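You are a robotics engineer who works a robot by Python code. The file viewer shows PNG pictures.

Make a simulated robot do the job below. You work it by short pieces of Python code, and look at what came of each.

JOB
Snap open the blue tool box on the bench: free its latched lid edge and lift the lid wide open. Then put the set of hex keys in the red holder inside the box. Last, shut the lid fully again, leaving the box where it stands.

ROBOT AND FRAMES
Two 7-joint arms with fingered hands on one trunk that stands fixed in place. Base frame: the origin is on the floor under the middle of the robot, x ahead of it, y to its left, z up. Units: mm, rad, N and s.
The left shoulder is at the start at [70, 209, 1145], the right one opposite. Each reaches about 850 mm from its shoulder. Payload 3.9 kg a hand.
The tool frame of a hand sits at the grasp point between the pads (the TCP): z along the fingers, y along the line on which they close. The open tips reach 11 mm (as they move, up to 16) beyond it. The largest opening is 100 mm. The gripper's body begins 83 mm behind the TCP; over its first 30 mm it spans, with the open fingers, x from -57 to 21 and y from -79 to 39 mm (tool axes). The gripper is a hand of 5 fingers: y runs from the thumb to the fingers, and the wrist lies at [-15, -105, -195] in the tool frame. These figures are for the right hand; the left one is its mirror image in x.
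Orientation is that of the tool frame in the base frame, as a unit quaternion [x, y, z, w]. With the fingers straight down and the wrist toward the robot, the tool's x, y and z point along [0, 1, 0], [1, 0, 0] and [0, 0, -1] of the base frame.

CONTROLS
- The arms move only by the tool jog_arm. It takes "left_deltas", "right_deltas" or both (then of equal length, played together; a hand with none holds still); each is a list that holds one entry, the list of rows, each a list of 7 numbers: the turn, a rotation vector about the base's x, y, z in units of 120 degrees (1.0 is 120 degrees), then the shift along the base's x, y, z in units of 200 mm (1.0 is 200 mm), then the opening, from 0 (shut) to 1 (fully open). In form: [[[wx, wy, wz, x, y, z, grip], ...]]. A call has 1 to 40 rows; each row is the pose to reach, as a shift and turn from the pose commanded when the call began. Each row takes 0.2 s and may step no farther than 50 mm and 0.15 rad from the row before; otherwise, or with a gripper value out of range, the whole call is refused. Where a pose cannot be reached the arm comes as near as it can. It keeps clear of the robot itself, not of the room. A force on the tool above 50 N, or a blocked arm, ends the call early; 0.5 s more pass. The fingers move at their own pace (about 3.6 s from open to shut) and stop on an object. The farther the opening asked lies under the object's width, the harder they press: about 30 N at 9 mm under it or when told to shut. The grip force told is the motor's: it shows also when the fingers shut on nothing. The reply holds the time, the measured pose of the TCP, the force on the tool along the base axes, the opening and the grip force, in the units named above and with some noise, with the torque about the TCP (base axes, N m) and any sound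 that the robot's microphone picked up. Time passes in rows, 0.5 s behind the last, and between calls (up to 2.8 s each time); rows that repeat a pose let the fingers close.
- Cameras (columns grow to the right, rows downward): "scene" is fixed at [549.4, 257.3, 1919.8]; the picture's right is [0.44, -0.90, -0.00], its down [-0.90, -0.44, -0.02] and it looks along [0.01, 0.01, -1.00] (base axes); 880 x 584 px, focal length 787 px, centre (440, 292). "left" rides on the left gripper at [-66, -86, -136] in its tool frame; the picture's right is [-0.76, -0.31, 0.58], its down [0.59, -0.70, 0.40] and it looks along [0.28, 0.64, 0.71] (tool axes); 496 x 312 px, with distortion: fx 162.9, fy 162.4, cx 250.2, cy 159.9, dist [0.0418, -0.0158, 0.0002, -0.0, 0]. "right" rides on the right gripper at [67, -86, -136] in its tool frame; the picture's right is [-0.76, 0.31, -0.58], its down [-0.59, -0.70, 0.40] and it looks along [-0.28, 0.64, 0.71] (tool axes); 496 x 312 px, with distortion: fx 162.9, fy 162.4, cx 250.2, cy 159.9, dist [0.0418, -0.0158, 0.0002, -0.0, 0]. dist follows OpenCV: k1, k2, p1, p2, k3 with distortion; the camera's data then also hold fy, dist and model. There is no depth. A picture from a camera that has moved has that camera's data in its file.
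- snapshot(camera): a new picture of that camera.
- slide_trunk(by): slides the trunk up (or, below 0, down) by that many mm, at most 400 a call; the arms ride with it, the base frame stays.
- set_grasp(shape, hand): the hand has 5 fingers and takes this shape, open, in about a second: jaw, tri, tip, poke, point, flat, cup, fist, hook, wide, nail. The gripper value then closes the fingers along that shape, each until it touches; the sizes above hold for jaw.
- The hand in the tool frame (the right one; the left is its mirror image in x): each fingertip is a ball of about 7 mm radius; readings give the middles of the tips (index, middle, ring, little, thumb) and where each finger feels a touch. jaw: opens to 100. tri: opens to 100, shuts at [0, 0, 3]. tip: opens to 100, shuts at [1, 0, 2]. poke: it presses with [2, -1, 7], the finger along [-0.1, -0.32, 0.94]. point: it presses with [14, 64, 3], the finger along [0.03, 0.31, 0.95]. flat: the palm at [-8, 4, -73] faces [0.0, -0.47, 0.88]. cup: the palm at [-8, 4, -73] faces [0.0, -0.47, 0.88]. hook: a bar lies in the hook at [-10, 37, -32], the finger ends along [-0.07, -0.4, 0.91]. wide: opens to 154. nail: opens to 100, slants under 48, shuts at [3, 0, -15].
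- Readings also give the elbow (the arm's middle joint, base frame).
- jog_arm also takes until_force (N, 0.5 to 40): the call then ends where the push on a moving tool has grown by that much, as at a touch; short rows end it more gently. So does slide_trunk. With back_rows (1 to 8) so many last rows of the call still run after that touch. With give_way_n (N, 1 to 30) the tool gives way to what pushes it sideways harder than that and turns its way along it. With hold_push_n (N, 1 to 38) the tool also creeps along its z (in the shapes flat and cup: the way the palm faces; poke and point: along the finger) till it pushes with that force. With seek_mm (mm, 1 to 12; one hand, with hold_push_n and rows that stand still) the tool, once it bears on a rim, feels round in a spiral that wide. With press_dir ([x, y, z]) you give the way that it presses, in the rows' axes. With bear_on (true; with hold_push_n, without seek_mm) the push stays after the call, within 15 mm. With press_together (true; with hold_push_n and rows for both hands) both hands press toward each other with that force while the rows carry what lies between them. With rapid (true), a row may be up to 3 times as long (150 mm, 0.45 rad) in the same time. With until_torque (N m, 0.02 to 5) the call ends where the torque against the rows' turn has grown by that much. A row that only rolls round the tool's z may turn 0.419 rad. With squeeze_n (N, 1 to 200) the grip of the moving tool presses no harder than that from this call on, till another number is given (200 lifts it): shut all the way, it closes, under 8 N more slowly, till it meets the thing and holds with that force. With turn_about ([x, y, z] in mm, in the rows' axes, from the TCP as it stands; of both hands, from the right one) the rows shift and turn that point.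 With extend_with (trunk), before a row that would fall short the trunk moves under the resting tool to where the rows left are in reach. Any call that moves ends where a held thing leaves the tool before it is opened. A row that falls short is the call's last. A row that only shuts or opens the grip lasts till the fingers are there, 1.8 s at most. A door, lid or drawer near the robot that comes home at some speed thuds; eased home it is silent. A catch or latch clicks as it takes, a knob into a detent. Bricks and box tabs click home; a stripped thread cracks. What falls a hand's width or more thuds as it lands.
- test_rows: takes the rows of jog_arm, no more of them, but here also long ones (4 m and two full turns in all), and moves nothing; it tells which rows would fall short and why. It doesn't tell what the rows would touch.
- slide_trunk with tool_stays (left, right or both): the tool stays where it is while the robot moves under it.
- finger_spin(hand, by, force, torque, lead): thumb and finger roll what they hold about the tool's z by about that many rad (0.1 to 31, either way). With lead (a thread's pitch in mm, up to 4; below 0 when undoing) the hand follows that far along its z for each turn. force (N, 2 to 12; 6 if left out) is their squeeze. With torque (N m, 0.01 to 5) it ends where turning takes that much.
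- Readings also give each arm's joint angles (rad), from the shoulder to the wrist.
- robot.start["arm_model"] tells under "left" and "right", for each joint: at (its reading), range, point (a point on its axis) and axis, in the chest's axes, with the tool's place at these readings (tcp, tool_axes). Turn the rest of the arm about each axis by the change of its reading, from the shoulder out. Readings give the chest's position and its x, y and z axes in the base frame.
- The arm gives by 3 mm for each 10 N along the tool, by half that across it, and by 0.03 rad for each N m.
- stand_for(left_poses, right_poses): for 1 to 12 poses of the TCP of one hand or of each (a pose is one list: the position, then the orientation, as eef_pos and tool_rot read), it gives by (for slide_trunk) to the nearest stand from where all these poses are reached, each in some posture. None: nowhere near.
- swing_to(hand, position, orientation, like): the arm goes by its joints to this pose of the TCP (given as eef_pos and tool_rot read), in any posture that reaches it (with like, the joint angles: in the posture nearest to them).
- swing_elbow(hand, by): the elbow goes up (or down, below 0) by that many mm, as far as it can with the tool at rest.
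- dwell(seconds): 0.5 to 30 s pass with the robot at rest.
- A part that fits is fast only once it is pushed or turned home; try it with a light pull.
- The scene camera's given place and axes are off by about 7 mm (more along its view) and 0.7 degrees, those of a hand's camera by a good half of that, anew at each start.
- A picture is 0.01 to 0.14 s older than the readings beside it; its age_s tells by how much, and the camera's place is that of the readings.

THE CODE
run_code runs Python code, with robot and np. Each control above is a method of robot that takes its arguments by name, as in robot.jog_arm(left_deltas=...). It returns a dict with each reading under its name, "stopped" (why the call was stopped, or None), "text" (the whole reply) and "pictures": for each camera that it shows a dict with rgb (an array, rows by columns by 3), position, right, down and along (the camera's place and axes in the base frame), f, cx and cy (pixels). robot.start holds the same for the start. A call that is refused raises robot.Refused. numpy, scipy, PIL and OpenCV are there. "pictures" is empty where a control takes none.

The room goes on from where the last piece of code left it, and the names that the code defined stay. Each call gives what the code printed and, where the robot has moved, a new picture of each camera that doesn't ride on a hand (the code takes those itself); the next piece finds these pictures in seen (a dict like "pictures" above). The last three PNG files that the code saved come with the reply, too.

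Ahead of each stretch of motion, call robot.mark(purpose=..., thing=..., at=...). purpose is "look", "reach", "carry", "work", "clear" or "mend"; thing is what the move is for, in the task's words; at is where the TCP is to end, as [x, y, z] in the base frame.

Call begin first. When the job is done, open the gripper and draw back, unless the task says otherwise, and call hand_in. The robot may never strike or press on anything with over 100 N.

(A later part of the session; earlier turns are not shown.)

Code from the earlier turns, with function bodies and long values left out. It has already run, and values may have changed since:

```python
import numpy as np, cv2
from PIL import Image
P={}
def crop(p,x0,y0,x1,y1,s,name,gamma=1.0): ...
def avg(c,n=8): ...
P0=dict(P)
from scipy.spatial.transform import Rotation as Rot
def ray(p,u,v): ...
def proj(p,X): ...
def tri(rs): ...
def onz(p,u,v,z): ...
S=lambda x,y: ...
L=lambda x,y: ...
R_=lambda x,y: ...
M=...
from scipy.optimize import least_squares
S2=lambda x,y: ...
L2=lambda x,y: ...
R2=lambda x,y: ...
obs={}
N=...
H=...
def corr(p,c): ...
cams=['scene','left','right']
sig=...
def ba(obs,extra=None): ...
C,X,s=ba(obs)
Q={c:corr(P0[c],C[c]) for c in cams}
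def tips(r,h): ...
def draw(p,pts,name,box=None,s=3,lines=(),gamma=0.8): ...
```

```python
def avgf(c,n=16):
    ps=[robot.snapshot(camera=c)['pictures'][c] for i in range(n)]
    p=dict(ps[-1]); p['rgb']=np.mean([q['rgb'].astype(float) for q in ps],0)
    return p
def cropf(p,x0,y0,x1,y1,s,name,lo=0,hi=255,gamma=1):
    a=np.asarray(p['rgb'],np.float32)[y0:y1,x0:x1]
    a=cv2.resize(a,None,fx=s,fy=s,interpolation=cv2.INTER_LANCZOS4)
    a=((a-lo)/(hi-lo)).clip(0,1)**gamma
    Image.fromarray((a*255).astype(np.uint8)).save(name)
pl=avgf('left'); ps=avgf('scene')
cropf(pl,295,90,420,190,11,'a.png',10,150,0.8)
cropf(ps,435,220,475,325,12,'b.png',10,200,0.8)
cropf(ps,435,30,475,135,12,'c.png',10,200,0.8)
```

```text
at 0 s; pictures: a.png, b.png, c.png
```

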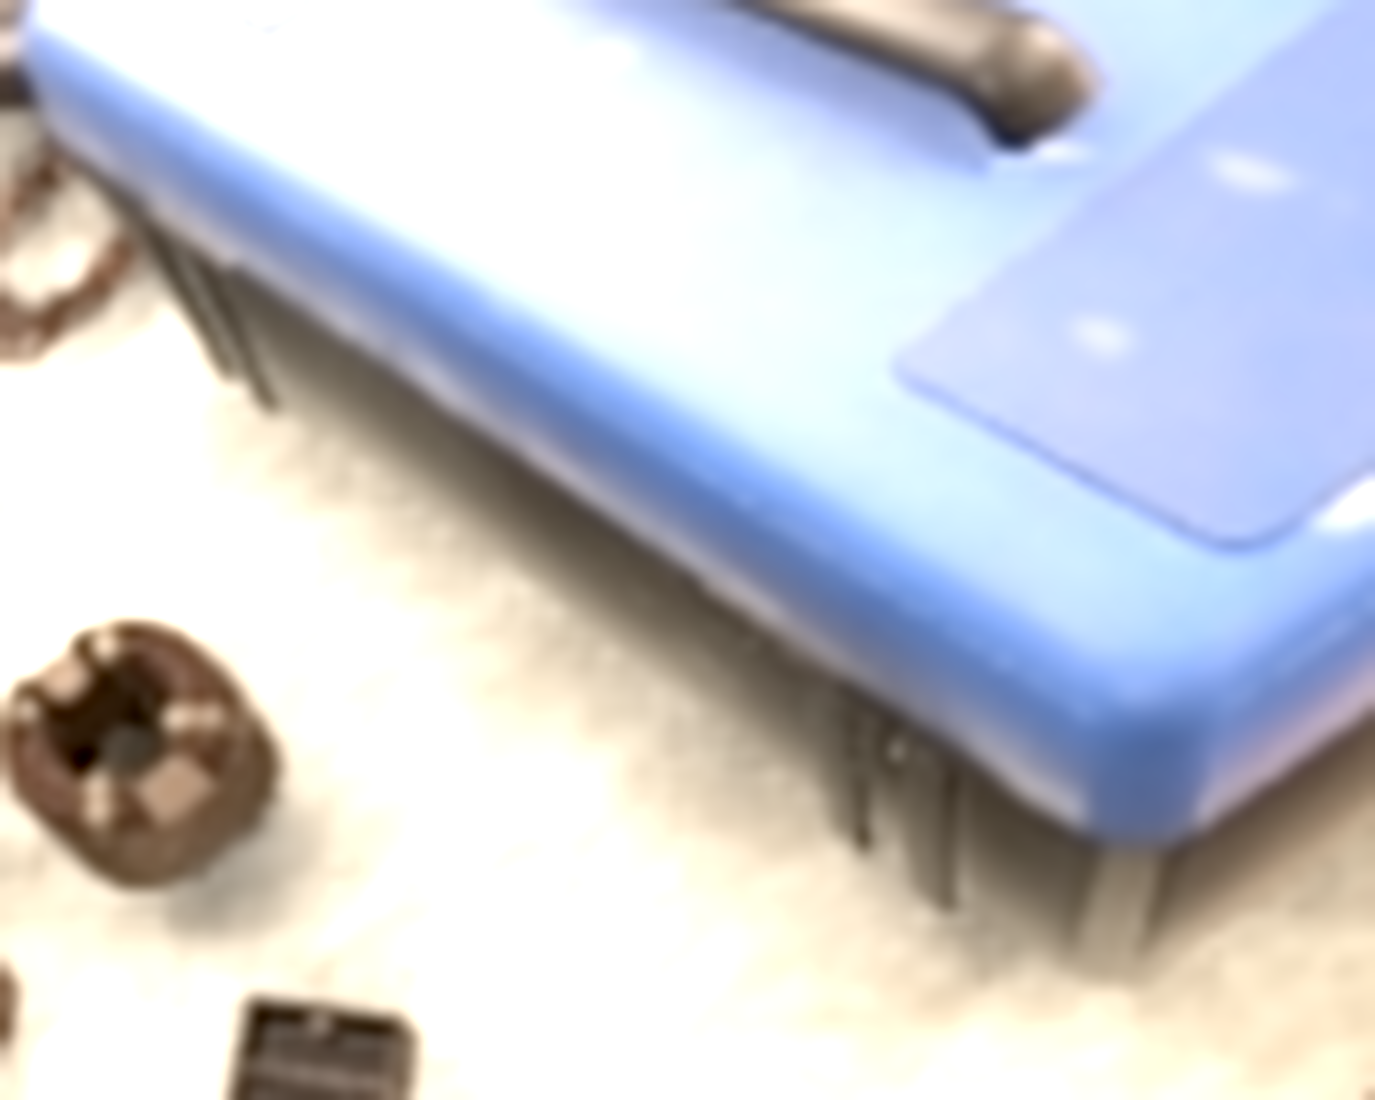

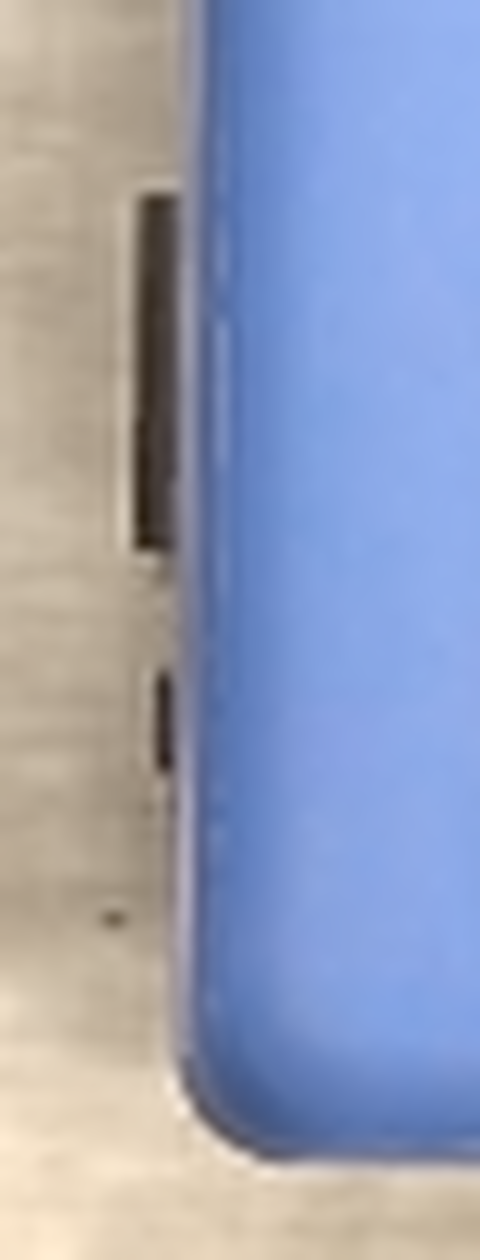

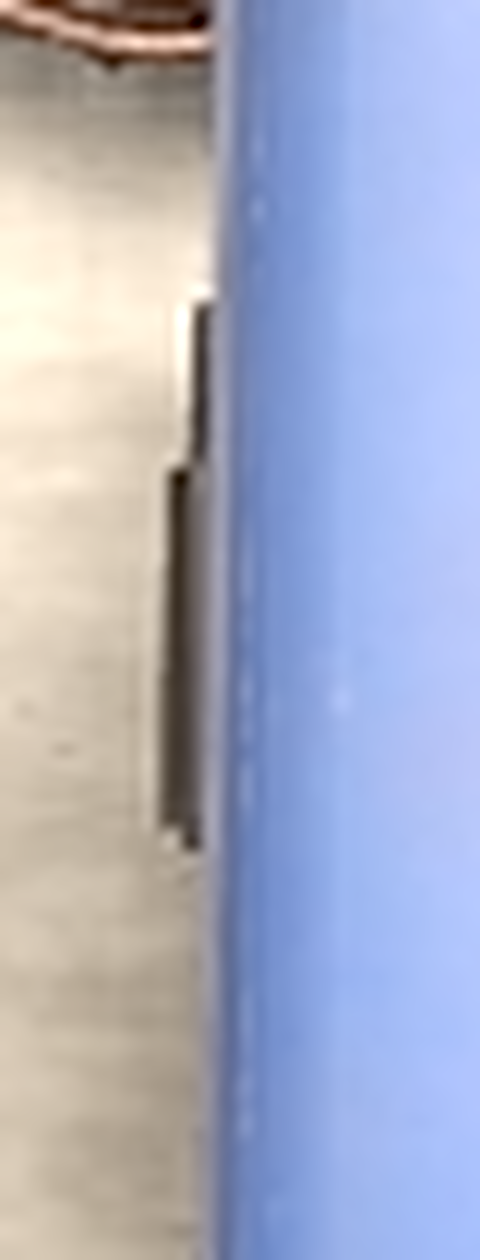

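```python
from scipy.spatial.transform import Slerp
from scipy.interpolate import CubicSpline, PchipInterpolator
O=np.array([544.,237,0]); ang=np.radians(25.95)
U=np.array([np.cos(ang),np.sin(ang),0]); V=np.array([-np.sin(ang),np.cos(ang),0]); Z=np.array([0,0,1.])
BM=np.stack([U,V,Z],1)
def B(u,v,z): return O+BM@np.array([u,v,z],float)
def Bd(u,v,z): return BM@np.array([u,v,z],float)
def toB(X): return (np.asarray(X)-O)@BM
def Ryz(y,z):
    z=np.array(z,float); z/=np.linalg.norm(z); y=np.array(y,float); y-=z*(y@z); y/=np.linalg.norm(y)
    return Rot.from_matrix(np.stack([np.cross(y,z),y,z],1))
def rot(ax,deg): return Rot.from_rotvec(np.array(ax,float)/np.linalg.norm(ax)*np.radians(deg))
AM=robot.start['arm_model']
def fk(h,q,cz=1145.8):
    m=AM[h]; Rm=np.eye(3); t=np.zeros(3); pts=[]
    for i in range(7):
        p=np.array(m['point'][i]); a=np.array(m['axis'][i]); a/=np.linalg.norm(a)
        pts.append(Rm@p+t)
        r=Rot.from_rotvec(a*(q[i]-m['at'][i])).as_matrix()
        t=Rm@(p-r@p)+t; Rm=Rm@r
    c=np.array([0,0,cz])
    return Rm@np.array(m['tcp'])+t+c,Rot.from_matrix(Rm@np.array(m['tool_axes']).T),np.array(pts)+c
def ik(h,p,R,q0,cz=1145.8,w=2.):
    rg=np.array(AM[h]['range']); q0=np.clip(q0,rg[:,0]+.031,rg[:,1]-.031)
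    def f(q):
        a,b,_=fk(h,q,cz); return np.concatenate([a-p,200*(b*R.inv()).as_rotvec(),w*(q-q0)])
    s=least_squares(f,q0,bounds=(rg[:,0]+.03,rg[:,1]-.03))
    return s.x,np.linalg.norm(s.fun[:6])
last=robot.start
def pose(h,r=None):
    r=r or last; return np.array(r[h+'_eef_pos'],float),Rot.from_quat(r[h+'_tool_rot'])
cmd={h:pose(h) for h in ['left','right']}; grip={'left':1.,'right':1.}
def path(h,wps,vmax=35,wmax=0.11,n=None,ease=True):
    # wps: list of (pos,R,grip); smooth spline through them
    p0,R0=cmd[h]
    K=np.array([np.r_[np.zeros(3),p0,grip[h]]]+[np.r_[(R*R0.inv()).as_rotvec(),p,g] for p,R,g in wps])
    d=np.maximum(np.maximum(np.linalg.norm(np.diff(K[:,3:6],axis=0),axis=1)/vmax,np.linalg.norm(np.diff(K[:,:3],axis=0),axis=1)/wmax),0.05)
    s=np.r_[0,np.cumsum(d)]
    n=n or int(np.ceil(s[-1]*(1.3 if ease else 1)))+1
    t=np.arange(1,n+1)/n
    if ease:
        a=0.22; t=np.where(t<a,t*t/(2*a),np.where(t>1-a,1-a-(1-t)**2/(2*a),t-a/2))/(1-a)
    Y=PchipInterpolator(s,K)(t*s[-1])
    return [(y[3:6],Rot.from_rotvec(y[:3])*R0,float(np.clip(y[6],0,1))) for y in Y]
def rows(h,ps):
    p0,R0=cmd[h]
    return [[[float(x) for x in np.r_[(R*R0.inv()).as_rotvec()/np.radians(120),(p-p0)/200,g]] for p,R,g in ps]]
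def test(**kw):
    r=robot.test_rows(**{h+'_deltas':rows(h,ps) for h,ps in kw.items()}); print(r['text']); return r
def rep(r,hs):
    print('t',r['clock'],'stopped:',r['stopped'])
    for h in hs:
        print(h,'tcpB',toB(r[h+'_eef_pos']),'F_B',np.array(r[h+'_contact_force'])@BM,'M',r[h+'_moment'],'w',r[h+'_width'],'gf',r[h+'_finger_force'])
    known=set(robot.start)
    for k in r:
        if k not in known: print('  ',k,':',r[k])
def go(left=None,right=None,**kw):
    global last
    d={h:ps for h,ps in (('left',left),('right',right)) if ps is not None}
    r=robot.jog_arm(**{h+'_deltas':rows(h,ps) for h,ps in d.items()},**kw); last=r
    for h,ps in d.items():
        grip[h]=ps[-1][2]
        p,R=pose(h,r)
        if r['stopped'] or 'give_way_n' in kw or 'hold_push_n' in kw or np.linalg.norm(p-ps[-1][0])>5: cmd[h]=(p,R)
        else: cmd[h]=(np.array(ps[-1][0]),ps[-1][1])
    rep(r,d); return r
for h in cmd:
    print(h,fk(h,last[h+'_joint angles']))
for yaw in [0,20,40]:
  for pit in [0,30]:
    R=rot(Z,yaw)*rot(U,-pit)*Ryz(-V,-Z)
    q,e=ik('left',B(120,100,900),R,np.array(last['left_joint angles']))
    print(yaw,pit,R.as_matrix()[:,2]@BM,np.round(q,2).tolist(),round(e,1),fk('left',q)[2][[3,5]].tolist())
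```

```text
left (array([ 430. ,  417.9, 1231.5]), Rotation.from_matrix(array([[-0.3,  0.9, -0. ],
                            [ 0.9,  0.3, -0. ],
                            [-0. , -0. , -1. ]])), array([[  70. ,  139.5, 1145.8],
       [  70. ,  208.7, 1145.8],
       [  75.9,  294.8, 1151.3],
       [ 109.7,  492.9, 1186. ],
       [ 184.1,  480.5, 1268.4],
       [ 326.4,  395.6, 1426.6],
       [ 357.4,  407.1, 1382.6]]))
right (array([ 432.8,   -0.3, 1294.8]), Rotation.from_matrix(array([[-0.3,  0.9, -0. ],
                            [ 0.9,  0.3,  0. ],
                            [ 0. ,  0. , -1. ]])), array([[  70. , -139.5, 1145.8],
       [  70. , -208.8, 1145.8],
       [ 116.8, -255.2, 1201.7],
       [ 235.3, -338.5, 1345.2],
       [ 280. , -255.6, 1405.3],
       [ 339.4,  -51.1, 1489.7],
       [ 370.4,  -39.5, 1445.8]]))
0 0 [ 0.  0. -1.] [1.28, 1.02, 1.9, 1.01, -0.68, -1.56, -0.78] 0.1 [[240.08819939777766, 439.62715502858714, 1104.7090823678182], [575.5776581407717, 480.4260846210603, 1095.0315594113738]]
0 30 [-0.  -0.5 -0.9] [0.96, 0.99, 2.27, 0.82, -0.24, -1.64, -1.1] 0.1 [[225.2219491655567, 437.8403233072405, 1060.0813066873063], [539.1722122927728, 555.4749125800134, 1016.3918079889687]]
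20 0 [ 0.  0. -1.] [1.38, 1.18, 1.69, 1.27, -0.84, -1.19, -0.5] 0.1 [[206.03083719783476, 463.4775150271176, 1122.7959302797196], [542.9885016962701, 463.1963874699916, 1095.0297705720095]]
20 30 [ 0.2 -0.5 -0.9] [1.1, 1.33, 1.78, 1.3, -0.11, -0.89, -1.31] 0.2 [[159.92865358176428, 481.3943090799767, 1107.120780314109], [483.20461805285044, 521.270246355072, 1016.4889650329105]]
40 0 [ 0.  0. -1.] [1.52, 1.26, 1.49, 1.47, -1.14, -0.95, -0.04] 0.1 [[185.0481157614008, 474.4837165713755, 1137.5853003836496], [518.2253613516448, 435.85753115216744, 1095.0073457875574]]
40 30 [ 0.3 -0.4 -0.9] [1.18, 1.48, 1.64, 1.63, -0.35, -0.29, -1.23] 0.4 [[123.13104955799673, 492.81743149594934, 1125.8160720058145], [442.35184875645143, 469.7846072799941, 1016.8255097239546]]
at 0 s; pictures: none, as the robot has not moved
```

```python
R1=rot(Z,15)*rot(U,-30)*Ryz(-V,-Z)
p1=B(150,95,900)
ps=path('left',[(p1,R1,1.0)])
t=test(left=ps)
print({k:v for k,v in t.items() if k not in ('text','pictures')})
```

```text
every row is in reach
left fingertips at the last pose, as now bent (base frame): [[664.0, 348.0, 928.0], [679.0, 357.0, 925.0], [691.0, 369.0, 929.0], [693.0, 390.0, 945.0], [605.0, 425.0, 869.0]]
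{'stopped': None, 'every row is in reach': '', 'left fingertips at the last pose, as now bent (base frame)': [[664.0, 348.0, 928.0], [679.0, 357.0, 925.0], [691.0, 369.0, 929.0], [693.0, 390.0, 945.0], [605.0, 425.0, 869.0]]}
at 0 s; pictures: scene
```

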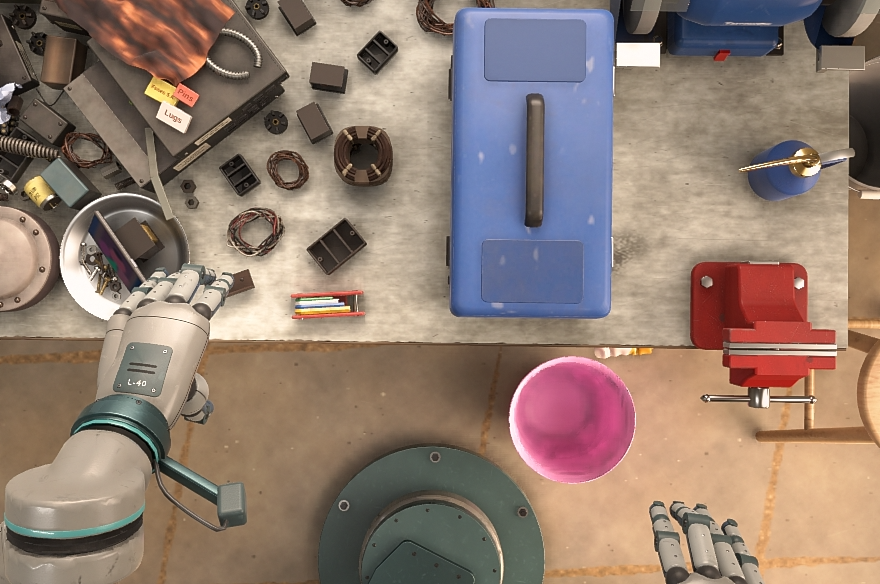

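```python
robot.mark(purpose='reach',thing='latched lid edge of the blue tool box',at=p1.tolist())
r=go(left=ps)
print(r['text'])
P1={c:avg(c) for c in ['left','scene']}
crop(P1['left'],0,0,496,312,3,'a.png',0.7)
```

```text
t 3.9 stopped: None
left tcpB [149.9  96.6 901.5] F_B [-0.4 -0.7  0.2] M [-0.01, -0.04, 0.0] w 99.7 gf 0.1
   left joints allow a turn about the tool's z of : [0.524, -3.491]
clock: 3.9
left_eef_pos: [636.5, 389.4, 901.5]
left_tool_rot: [0.904, 0.339, 0.092, 0.243]
left_contact_force: [-0.1, -0.8, 0.2]
left_moment: [-0.01, -0.04, 0.0]
left_width: 99.7
left_finger_force: 0.1
left_shape: jaw
left_fingertips: [[-5.8, 54.8, 0.1], [11.0, 56.7, 3.9], [27.6, 58.1, 0.1], [43.1, 53.4, -20.7], [-0.4, -57.0, 3.4]]
left_joint angles: [1.555, 1.136, 1.155, 1.011, 0.291, -1.101, -1.447]
left_elbow: [217.3, 458.0, 1133.4]
right_eef_pos: [432.2, -0.1, 1293.4]
right_tool_rot: [0.571, 0.821, 0.0, 0.0]
right_contact_force: [1.1, 0.3, -0.3]
right_moment: [-0.03, 0.0, 0.0]
right_width: 99.9
right_finger_force: 0.0
right_shape: jaw
right_fingertips: [[6.0, 55.0, 0.3], [-10.4, 56.8, 3.7], [-28.2, 56.4, 1.1], [-43.0, 52.6, -21.2], [-0.1, -58.5, 2.7]]
right_joint angles: [2.445, 0.567, 1.609, 1.672, 1.309, 1.857, -2.885]
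right_elbow: [236.7, -335.8, 1346.2]
left joints allow a turn about the tool's z of: [0.524, -3.491]
trunk travel left (down, up): [-787.0, 53.0]
chest position: [-0.4, 0.2, 1145.8]
chest axes: [[1.0, 0.0, 0.0002], [0.0, 1.0, -0.0001], [-0.0002, 0.0001, 1.0]]
at 4 s; pictures: scene, a.png
```

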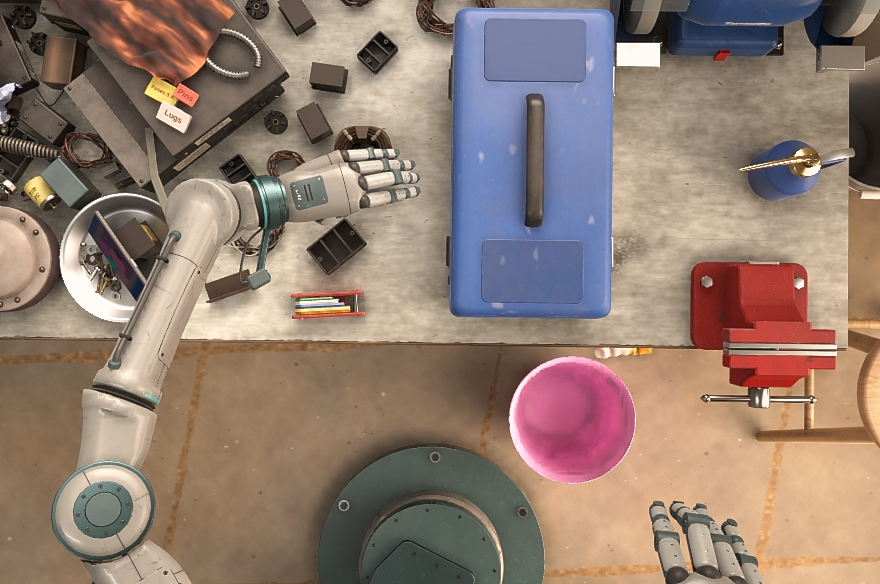

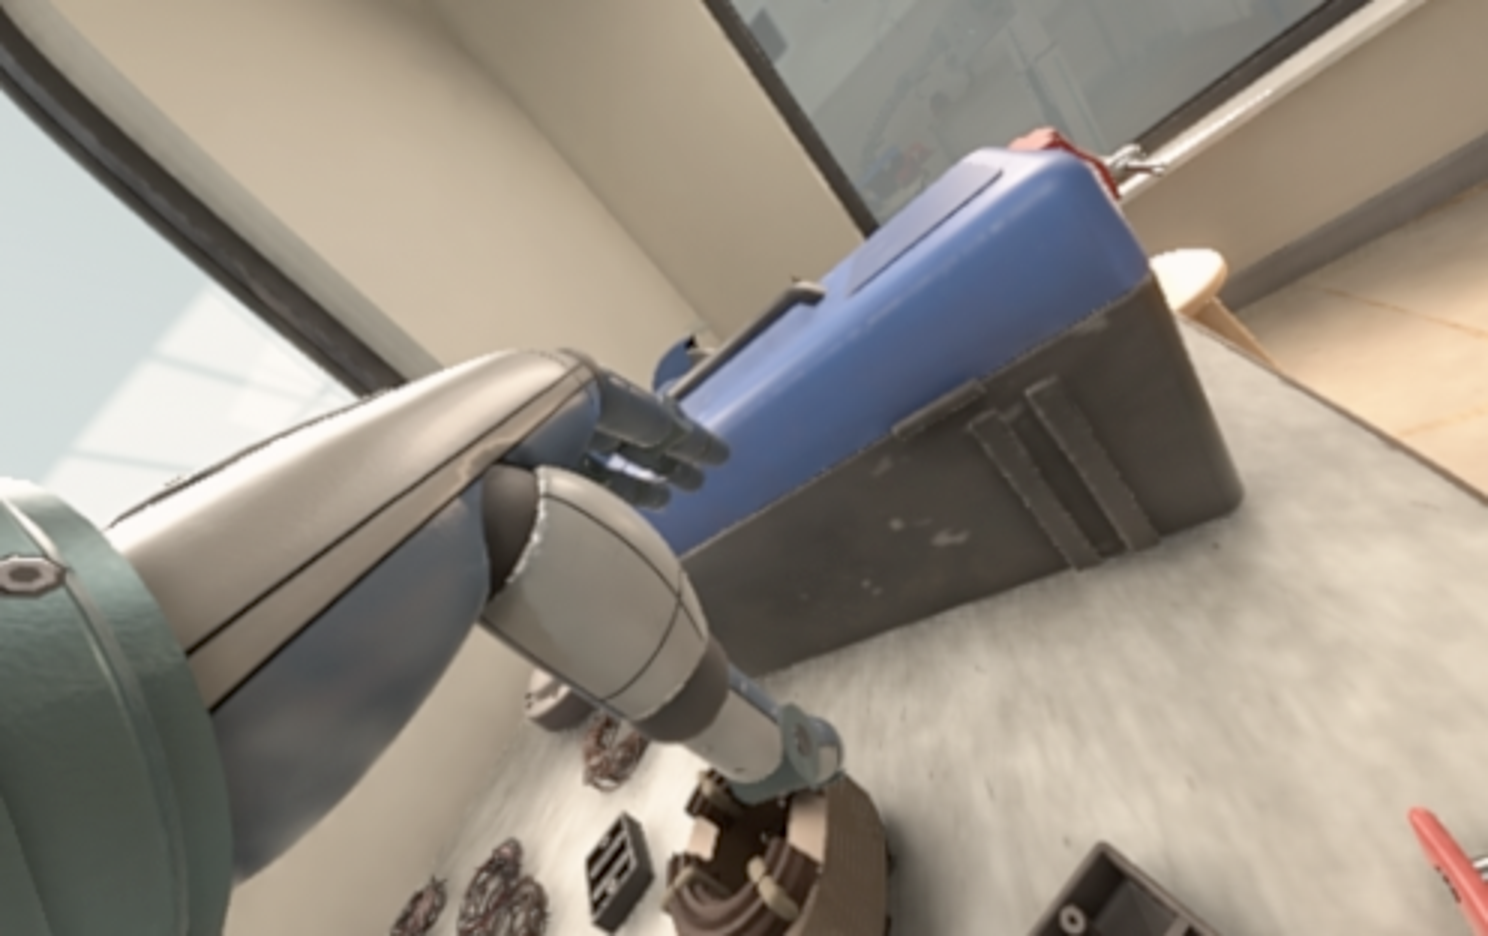

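```python
pl=corr(avgf('left'),C['left']); PL1=pl
def rect(p,fn,ar,br,s,name,lo=0,hi=255,gamma=0.8,grid=20):
    a=np.arange(0,abs(ar[1]-ar[0])*s)/s*np.sign(ar[1]-ar[0])+ar[0]; b=np.arange(0,abs(br[1]-br[0])*s)/s*np.sign(br[1]-br[0])+br[0]
    A,Bb=np.meshgrid(a,b); Xs=O+np.stack(fn(A.ravel(),Bb.ravel()),1)@BM.T
    uv=proj(p,Xs).reshape(len(b),len(a),2).astype(np.float32)-0.5
    im=cv2.remap(np.asarray(p['rgb'],np.float32),uv[...,0],uv[...,1],cv2.INTER_CUBIC)
    im=(((im-lo)/(hi-lo)).clip(0,1)**gamma*255).astype(np.uint8).copy()
    for t in range(int(np.ceil(min(ar)/grid))*grid,int(max(ar)),grid):
        x=int(abs(t-ar[0])*s); cv2.line(im,(x,0),(x,8),(255,255,0)); cv2.putText(im,str(t),(x-12,20),0,.4,(255,0,0))
    for t in range(int(np.ceil(min(br)/grid))*grid,int(max(br)),grid):
        y=int(abs(t-br[0])*s); cv2.line(im,(0,y),(8,y),(255,255,0)); cv2.putText(im,str(t),(10,y+4),0,.4,(255,0,0))
    Image.fromarray(im).save(name)
rect(pl,lambda a,b:(a,0*a,b),(270,-30),(960,740),5,'a.png',20,200)
rect(pl,lambda a,b:(a,0*a-93,b),(330,60),(1000,900),5,'b.png',20,220)
cropf(pl,280,100,370,170,14,'c.png',20,140,0.9)
```

```text
at 4 s; pictures: a.png, b.png, c.png
```

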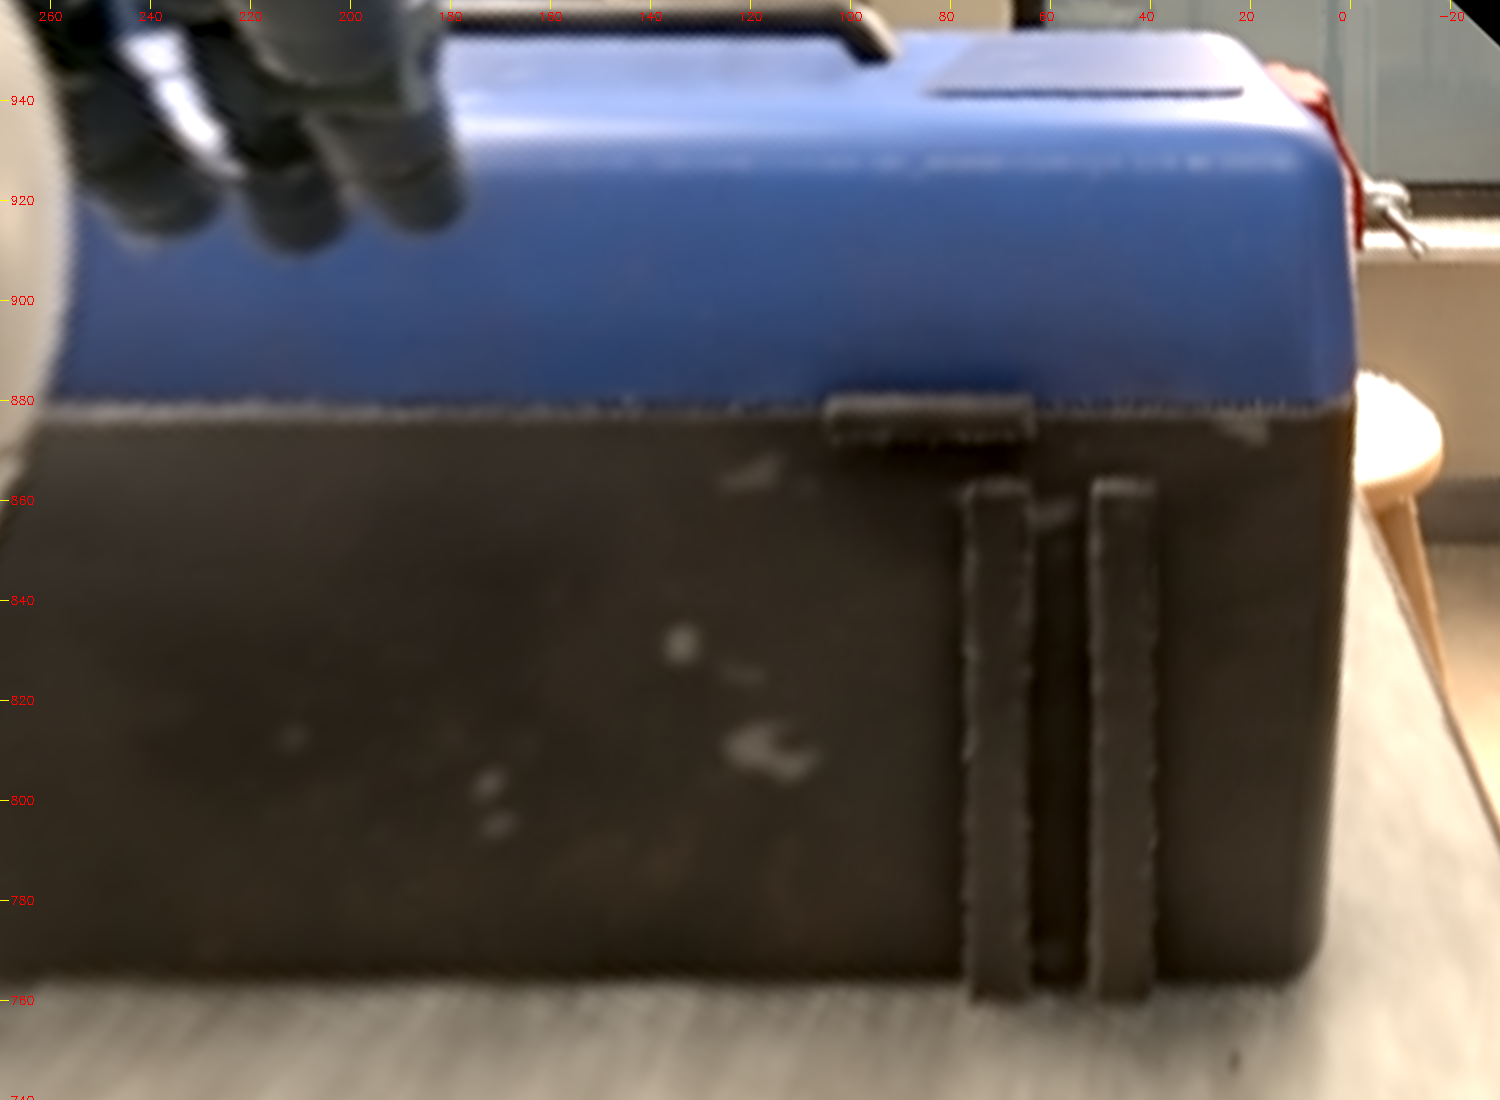

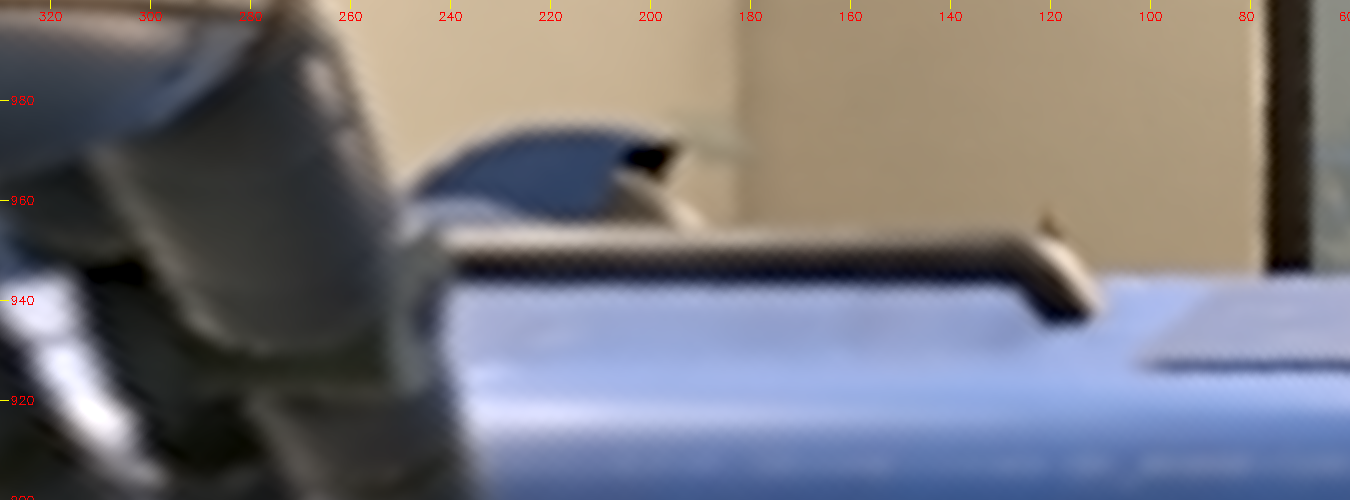

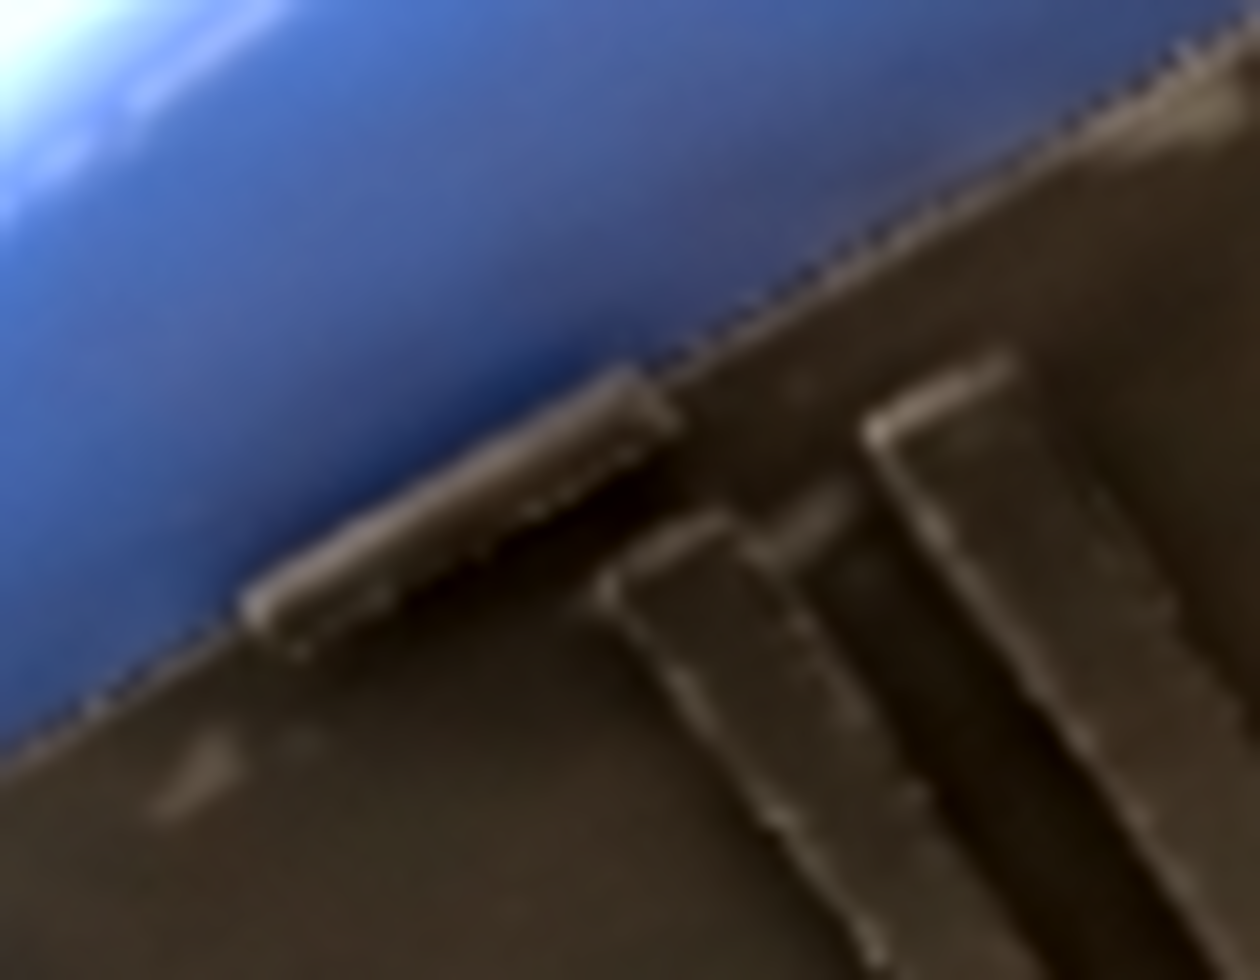

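```python
crop(P0['scene'],620,0,880,450,3,'a.png',0.8)
crop(P0['right'],200,90,310,270,7,'b.png',0.8)
cropf(pl,310,25,420,100,10,'c.png')
print(toB(pl['position']),toB([70,-209,1146]),toB([70,209,1146]))
```

```text
[ 45.9 214.2 974.6] [-621.4 -193.6 1146. ] [-438.5  182.2 1146. ]
at 4 s; pictures: a.png, b.png, c.png
```

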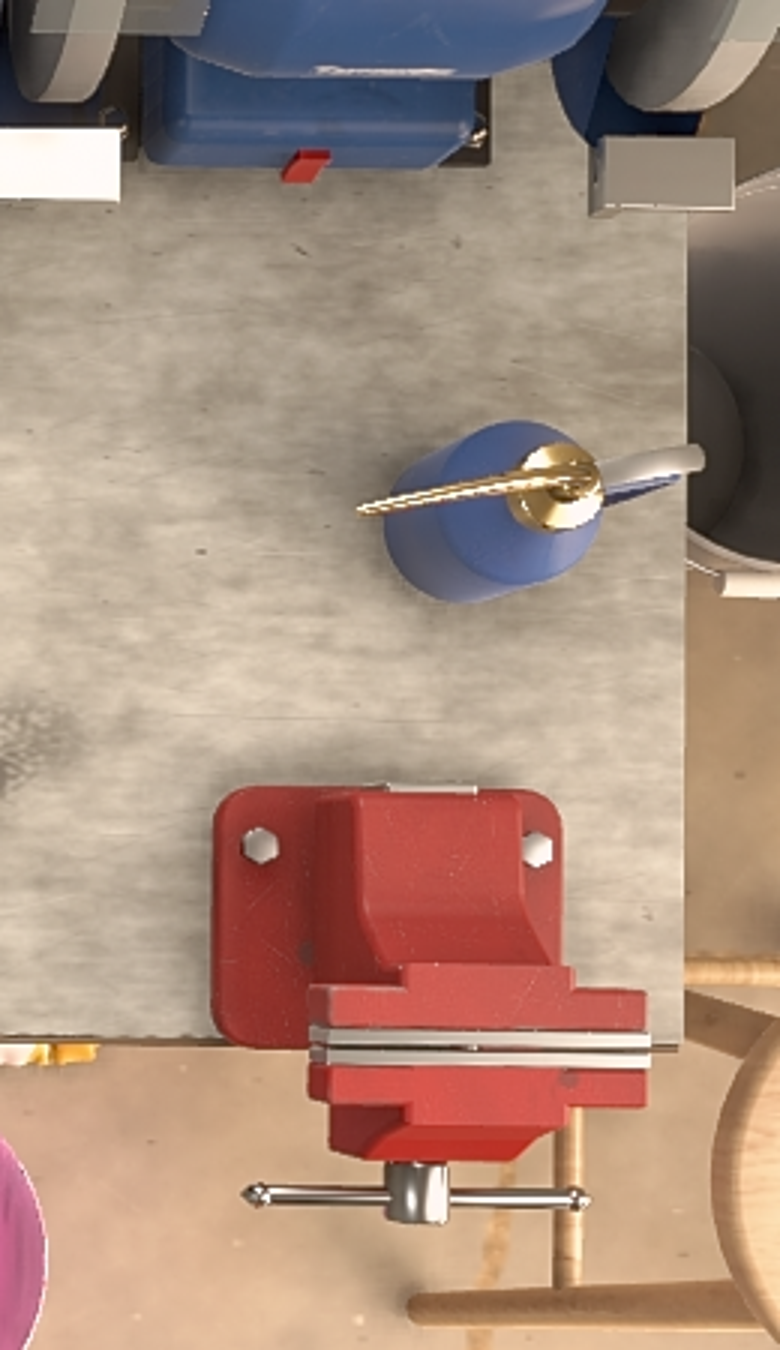

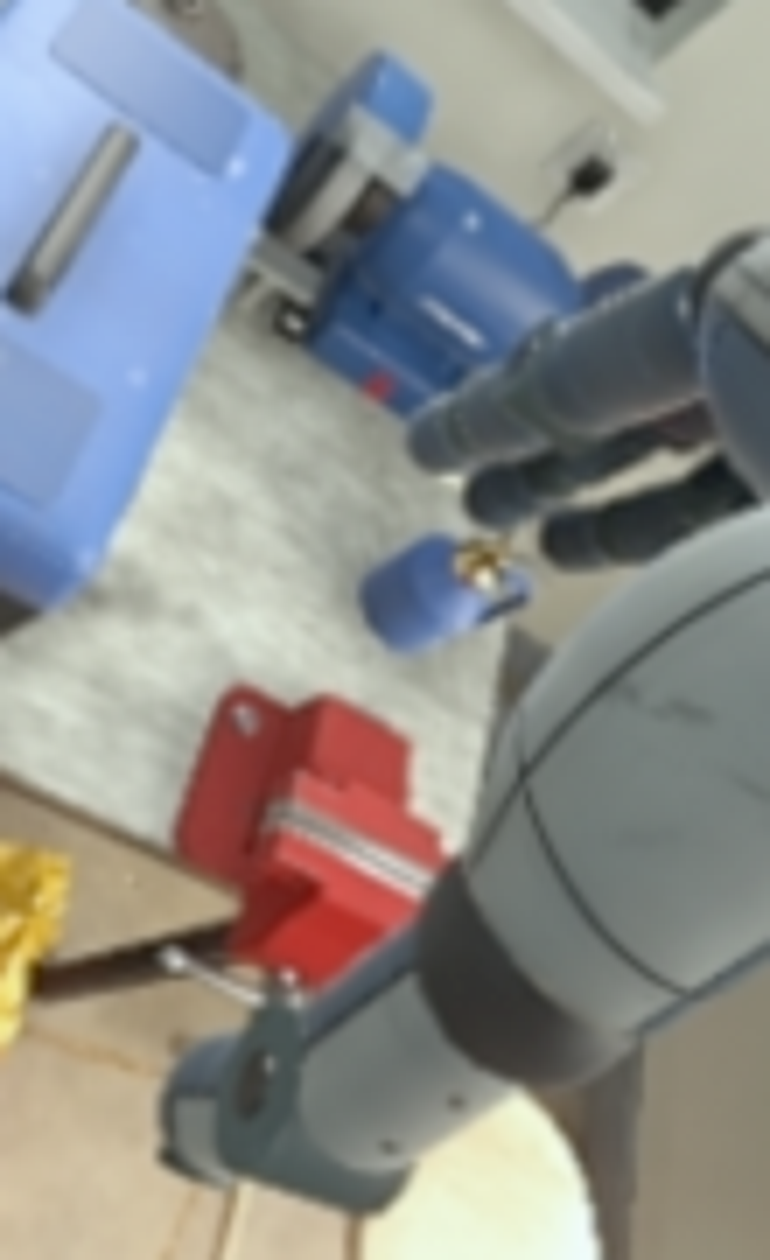

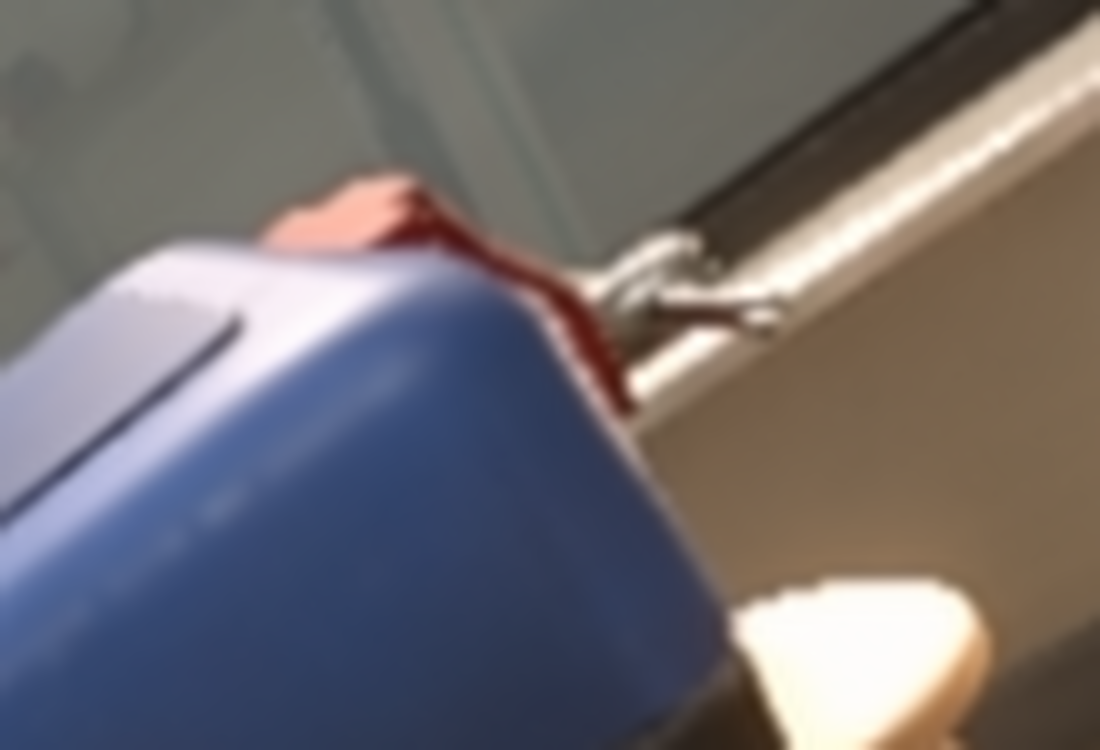

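```python
S3=lambda x,y:(x/3+620,y/3); R3=lambda x,y:(x/7+200,y/7+90)
for nm,s_,r_ in [('jawL',(328,1045),(280,815)),('bolt',(261,845),(245,715)),('ball',(257,1194),(173,958)),('cap',(558,485),(482,565)),('switch',(305,165),(378,388)),('bodyback',(358,797),(325,698))]:
    Xx,e=tri([ray(Q['scene'],*S3(*s_)),ray(Q['right'],*R3(*r_))]); print(nm,toB(Xx),e)
o=pl['position']; d=B(120,-93,958)-o; d/=np.linalg.norm(d)
Xx,e=tri([(o,d),ray(Q['scene'],*S3(358,510))]); print('spout',toB(Xx),e)
def iks(h,p,R,cz=1145.8,n=30,seed=0):
    rg=np.array(AM[h]['range']); rs=np.random.RandomState(seed); out=[]
    for i in range(n):
        q,e=ik(h,p,R,rs.uniform(rg[:,0],rg[:,1]),cz,w=.5)
        if e<2: out.append(q)
    return out
def track(h,ps,q=None,cz=1145.8,pr=True,every=1):
    q=np.array(last[h+'_joint angles']) if q is None else q; out=[]
    for i,(p,R,g) in enumerate(ps):
        q,e=ik(h,p,R,q,cz); out.append((q,e))
        if pr and (i%every==0 or i==len(ps)-1): 
            pts=fk(h,q,cz)[2]; print(i,np.round(q,2).tolist(),round(e,1),'elb',toB(pts[3]),'wr',toB(pts[5]))
    return out
R2_=rot(Z,35)*rot(V,-25)*Ryz(U,-Z)
p2=B(40,-285,945)
print(R2_.as_matrix().T@BM, toB(p2+R2_.apply([67,-86,-136])),toB(cmd['right'][0]))
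ps=path('right',[(p2,R2_,1.0)])
track('right',ps,every=3);
t=test(right=ps)
```

```text
jawL [ -37.6 -371.7  873.4] [1.2 1.2]
bolt [  53.6 -371.5  782.8] [1.3 1.3]
ball [-112.  -364.7  806.6] [0.2 0.2]
cap [ 214.7 -479.2  861. ] [0.5 0.5]
switch [ 382.2 -389.9  786. ] [0.1 0.1]
bodyback [  75.3 -406.4  817.7] [0.2 0.2]
spout [ 185.8 -358.   943.9] [1.8 1.8]
[[-0.6  0.8  0. ]
 [ 0.7  0.5  0.4]
 [ 0.3  0.2 -0.9]] [-109.4 -307.8 1031.9] [-204.1 -164.5 1293.3]
0 [2.43, 0.58, 1.61, 1.69, 1.31, 1.84, -2.88] 0.0 elb [-528.8 -385.4 1342. ] wr [-308.9 -171.7 1484.6]
3 [2.28, 0.65, 1.62, 1.78, 1.28, 1.63, -2.85] 0.0 elb [-520.3 -411.5 1307.5] wr [-285.9 -201.4 1430.9]
6 [2.04, 0.74, 1.61, 1.84, 1.24, 1.31, -2.9] 0.0 elb [-510.6 -439.  1252.3] wr [-246.  -249.7 1344.4]
9 [2.15, 0.72, 1.19, 1.77, 1.56, 0.73, -2.97] 3.7 elb [-512.5 -434.3 1264.4] wr [-204.1 -295.9 1254.8]
12 [2.01, 0.65, 1.05, 1.66, 1.57, 0.34, -2.97] 26.1 elb [-483.2 -431.7 1235.7] wr [-172.7 -322.4 1158.6]
15 [1.86, 0.55, 0.98, 1.49, 1.57, 0.05, -2.97] 48.9 elb [-451.2 -420.6 1203.7] wr [-147.4 -338.8 1079.7]
17 [1.98, 0.17, 0.42, 1.08, 1.14, -0.74, -1.68] 0.1 elb [-391.9 -346.5 1234.4] wr [ -97.1 -399.2 1077.2]
right hand would fall short: row 11, 12, 13, 14, 15, 16, 17, 18 (row 11: joint 7 at its end (1 is at the shoulder); short by 31.0 mm and 0.07 rad; another posture of the arm reaches the last pose; with extend_with the robot looks for a place from which the rows are in reach)
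right fingertips at the last pose, as now bent (base frame): [[724.0, 45.0, 969.0], [740.0, 40.0, 966.0], [754.0, 30.0, 970.0], [761.0, 12.0, 987.0], [680.0, -47.0, 919.0]]
at 4 s; pictures: scene
```

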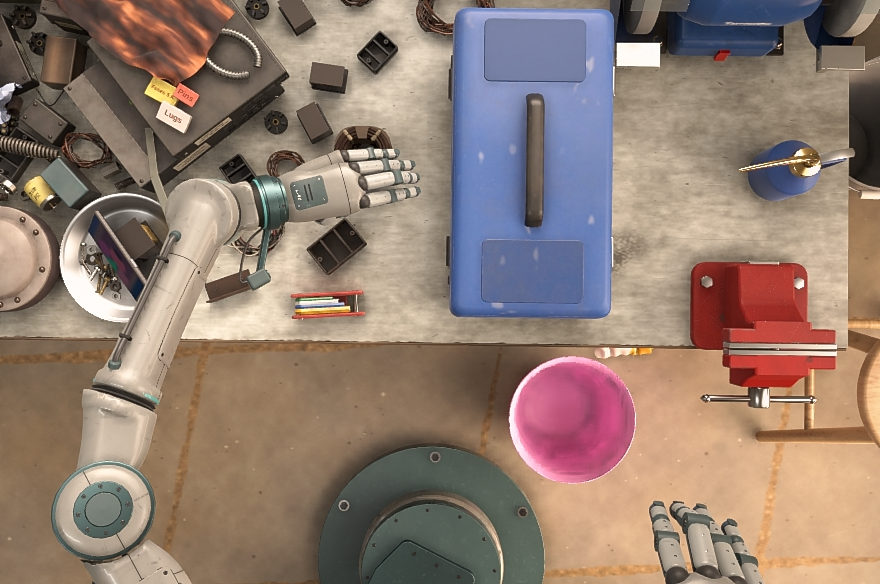

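```python
for yaw,pit in [(35,25),(45,25)]:
    R2_=rot(Z,yaw)*rot(V,-pit)*Ryz(U,-Z); p2=B(30,-280,930)
    print(yaw,pit,toB(p2+R2_.apply([67,-86,-136])),toB(p2+R2_.apply([0,-58,3])),toB(p2+R2_.apply([6,56,0])))
    for q in sorted(iks('right',p2,R2_,n=24),key=lambda q:q[6]):
        pts=fk('right',q)[2]; print(np.round(q,2).tolist(),'elb',toB(pts[3]),'wr',toB(pts[5]),toB(pts[6]))
```

```text
35 25 [-119.4 -302.8 1016.9] [ -12.  -309.4  902.8] [  68.1 -246.   953.7]
[2.0, 0.13, 0.33, 1.14, 1.32, -0.76, -1.8] elb [-388.8 -338.  1240.5] wr [-107.  -394.3 1062.3] [ -67.2 -366.4 1036.4]
[1.91, 0.31, 0.64, 1.14, 0.81, -0.6, -1.64] elb [-408.  -376.6 1215.4] wr [-106.9 -394.3 1062.3] [ -67.2 -366.4 1036.4]
[1.9, 0.32, 0.65, 1.14, 0.79, -0.6, -1.63] elb [-408.8 -378.1 1214. ] wr [-107.  -394.3 1062.3] [ -67.2 -366.4 1036.4]
[1.9, 0.32, 0.66, 1.14, 0.77, -0.59, -1.62] elb [-409.2 -378.9 1213.2] wr [-107.  -394.3 1062.3] [ -67.2 -366.4 1036.4]
[1.8, 0.42, 0.88, 1.14, 0.36, -0.54, -1.42] elb [-420.4 -397.6 1189.2] wr [-107.  -394.3 1062.3] [ -67.2 -366.4 1036.4]
[1.79, 0.42, 0.9, 1.14, 0.34, -0.54, -1.4] elb [-421.1 -398.5 1187.5] wr [-107.  -394.2 1062.3] [ -67.2 -366.4 1036.4]
[1.58, 0.52, 1.3, 1.14, -0.34, -0.57, -0.99] elb [-435.6 -415.7 1139.1] wr [-107.  -394.2 1062.3] [ -67.2 -366.4 1036.4]
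[1.56, 0.52, 1.32, 1.14, -0.37, -0.57, -0.97] elb [-436.2 -416.  1136.7] wr [-107.  -394.2 1062.3] [ -67.2 -366.4 1036.4]
[1.41, 0.54, 1.59, 1.14, -0.7, -0.66, -0.77] elb [-441.8 -416.9 1103.7] wr [-107.  -394.2 1062.3] [ -67.2 -366.4 1036.4]
[1.34, 0.53, 1.71, 1.14, -0.82, -0.71, -0.7] elb [-443.5 -414.9 1089. ] wr [-107.  -394.2 1062.3] [ -67.2 -366.4 1036.5]
[1.65, 0.5, 1.17, 1.14, 2.72, 0.54, 1.75] elb [-431.8 -412.3 1154.7] wr [-107.1 -394.2 1062.2] [ -67.2 -366.4 1036.4]
[1.55, 0.53, 1.35, 1.14, 2.44, 0.58, 1.89] elb [-436.8 -416.4 1133.7] wr [-107.1 -394.2 1062.2] [ -67.2 -366.4 1036.4]
[1.45, 0.54, 1.53, 1.14, 2.19, 0.64, 2.0] elb [-440.8 -417.4 1111.6] wr [-107.1 -394.2 1062.2] [ -67.2 -366.4 1036.4]
[0.92, 0.29, 2.54, 1.14, 1.06, 1.16, 2.03] elb [-436.6 -358.4  995.5] wr [-107.  -394.2 1062.2] [ -67.2 -366.4 1036.4]
[1.31, 0.53, 1.76, 1.14, 1.9, 0.73, 2.08] elb [-444.  -413.8 1083.5] wr [-107.  -394.2 1062.2] [ -67.2 -366.4 1036.4]
[1.09, 0.45, 2.17, 1.14, 1.45, 0.94, 2.11] elb [-444.1 -393.8 1034.6] wr [-107.1 -394.2 1062.2] [ -67.2 -366.4 1036.4]
45 25 [-113.1 -328.4 1016.9] [  -6.3 -316.3  902.8] [  61.6 -239.9  953.7]
[1.91, 0.07, 0.26, 0.92, 1.32, -1.06, -1.63] elb [-374.2 -328.4 1214. ] wr [ -85.  -416.3 1062.3] [ -50.8 -382.  1036.4]
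[1.83, 0.24, 0.61, 0.92, 0.83, -0.92, -1.52] elb [-391.3 -362.4 1195.3] wr [ -85.  -416.3 1062.3] [ -50.8 -382.  1036.4]
[1.79, 0.29, 0.75, 0.92, 0.63, -0.89, -1.46] elb [-397.4 -373.1 1184.5] wr [ -85.  -416.3 1062.3] [ -50.8 -382.  1036.4]
[1.74, 0.33, 0.86, 0.92, 0.48, -0.87, -1.4] elb [-401.9 -380.3 1174.9] wr [ -85.  -416.3 1062.3] [ -50.8 -382.  1036.4]
[1.69, 0.37, 1.0, 0.92, 0.29, -0.86, -1.32] elb [-406.7 -387.3 1162.6] wr [ -85.  -416.3 1062.3] [ -50.8 -382.  1036.4]
[1.54, 0.43, 1.34, 0.92, -0.14, -0.88, -1.12] elb [-415.9 -397.1 1129.5] wr [ -85.1 -416.3 1062.3] [ -50.8 -382.  1036.4]
[1.51, 0.43, 1.4, 0.92, -0.21, -0.89, -1.09] elb [-417.1 -397.7 1123.5] wr [ -85.1 -416.3 1062.3] [ -50.8 -382.  1036.4]
[1.39, 0.44, 1.66, 0.92, -0.48, -0.95, -0.96] elb [-420.8 -397.  1098.1] wr [ -85.1 -416.3 1062.3] [ -50.8 -382.  1036.4]
[1.36, 0.43, 1.71, 0.92, -0.53, -0.97, -0.93] elb [-421.2 -396.1 1092.9] wr [ -85.  -416.3 1062.3] [ -50.8 -382.  1036.5]
[1.03, -0.37, -2.52, 0.92, -2.19, -1.89, -0.76] elb [-359.6 -222.5 1025. ] wr [ -85.1 -416.3 1062.3] [ -50.8 -382.  1036.4]
[1.03, -0.37, -2.52, 0.92, -2.19, -1.89, -0.76] elb [-359.6 -222.4 1025. ] wr [ -85.1 -416.3 1062.3] [ -50.8 -382.  1036.4]
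[1.02, -0.36, -2.54, 0.92, -2.18, -1.89, -0.75] elb [-360.5 -223.9 1023.5] wr [ -85.1 -416.3 1062.3] [ -50.8 -382.  1036.4]
[1.02, -0.36, -2.54, 0.92, -0.24, 1.89, 1.18] elb [-360.5 -223.8 1023.4] wr [ -85.2 -416.2 1062.2] [ -50.8 -382.  1036.4]
[1.64, 0.39, 1.12, 0.92, 2.83, 0.86, 1.44] elb [-410.3 -391.8 1151.7] wr [ -85.1 -416.3 1062.2] [ -50.7 -382.  1036.4]
[1.61, 0.41, 1.17, 0.92, 2.76, 0.86, 1.47] elb [-411.9 -393.6 1146.2] wr [ -85.2 -416.3 1062.2] [ -50.8 -382.  1036.4]
[1.51, 0.43, 1.4, 0.92, 2.47, 0.89, 1.58] elb [-417.1 -397.7 1124. ] wr [ -85.2 -416.3 1062.2] [ -50.8 -382.  1036.4]
[1.42, 0.44, 1.6, 0.92, 2.23, 0.94, 1.66] elb [-420.2 -397.7 1104.1] wr [ -85.1 -416.3 1062.2] [ -50.8 -382.  1036.4]
[1.33, 0.43, 1.78, 0.92, 2.02, 0.99, 1.71] elb [-421.8 -394.8 1086.2] wr [ -85.1 -416.3 1062.2] [ -50.8 -382.  1036.4]
[1.27, 0.41, 1.91, 0.92, 1.87, 1.04, 1.73] elb [-422.2 -390.9 1073.3] wr [ -85.1 -416.3 1062.2] [ -50.7 -382.  1036.4]
[1.12, 0.34, 2.25, 0.92, 1.48, 1.19, 1.75] elb [-419.9 -373.5 1041.2] wr [ -85.2 -416.3 1062.2] [ -50.8 -382.  1036.4]
at 4 s; pictures: none, as the robot has not moved
```

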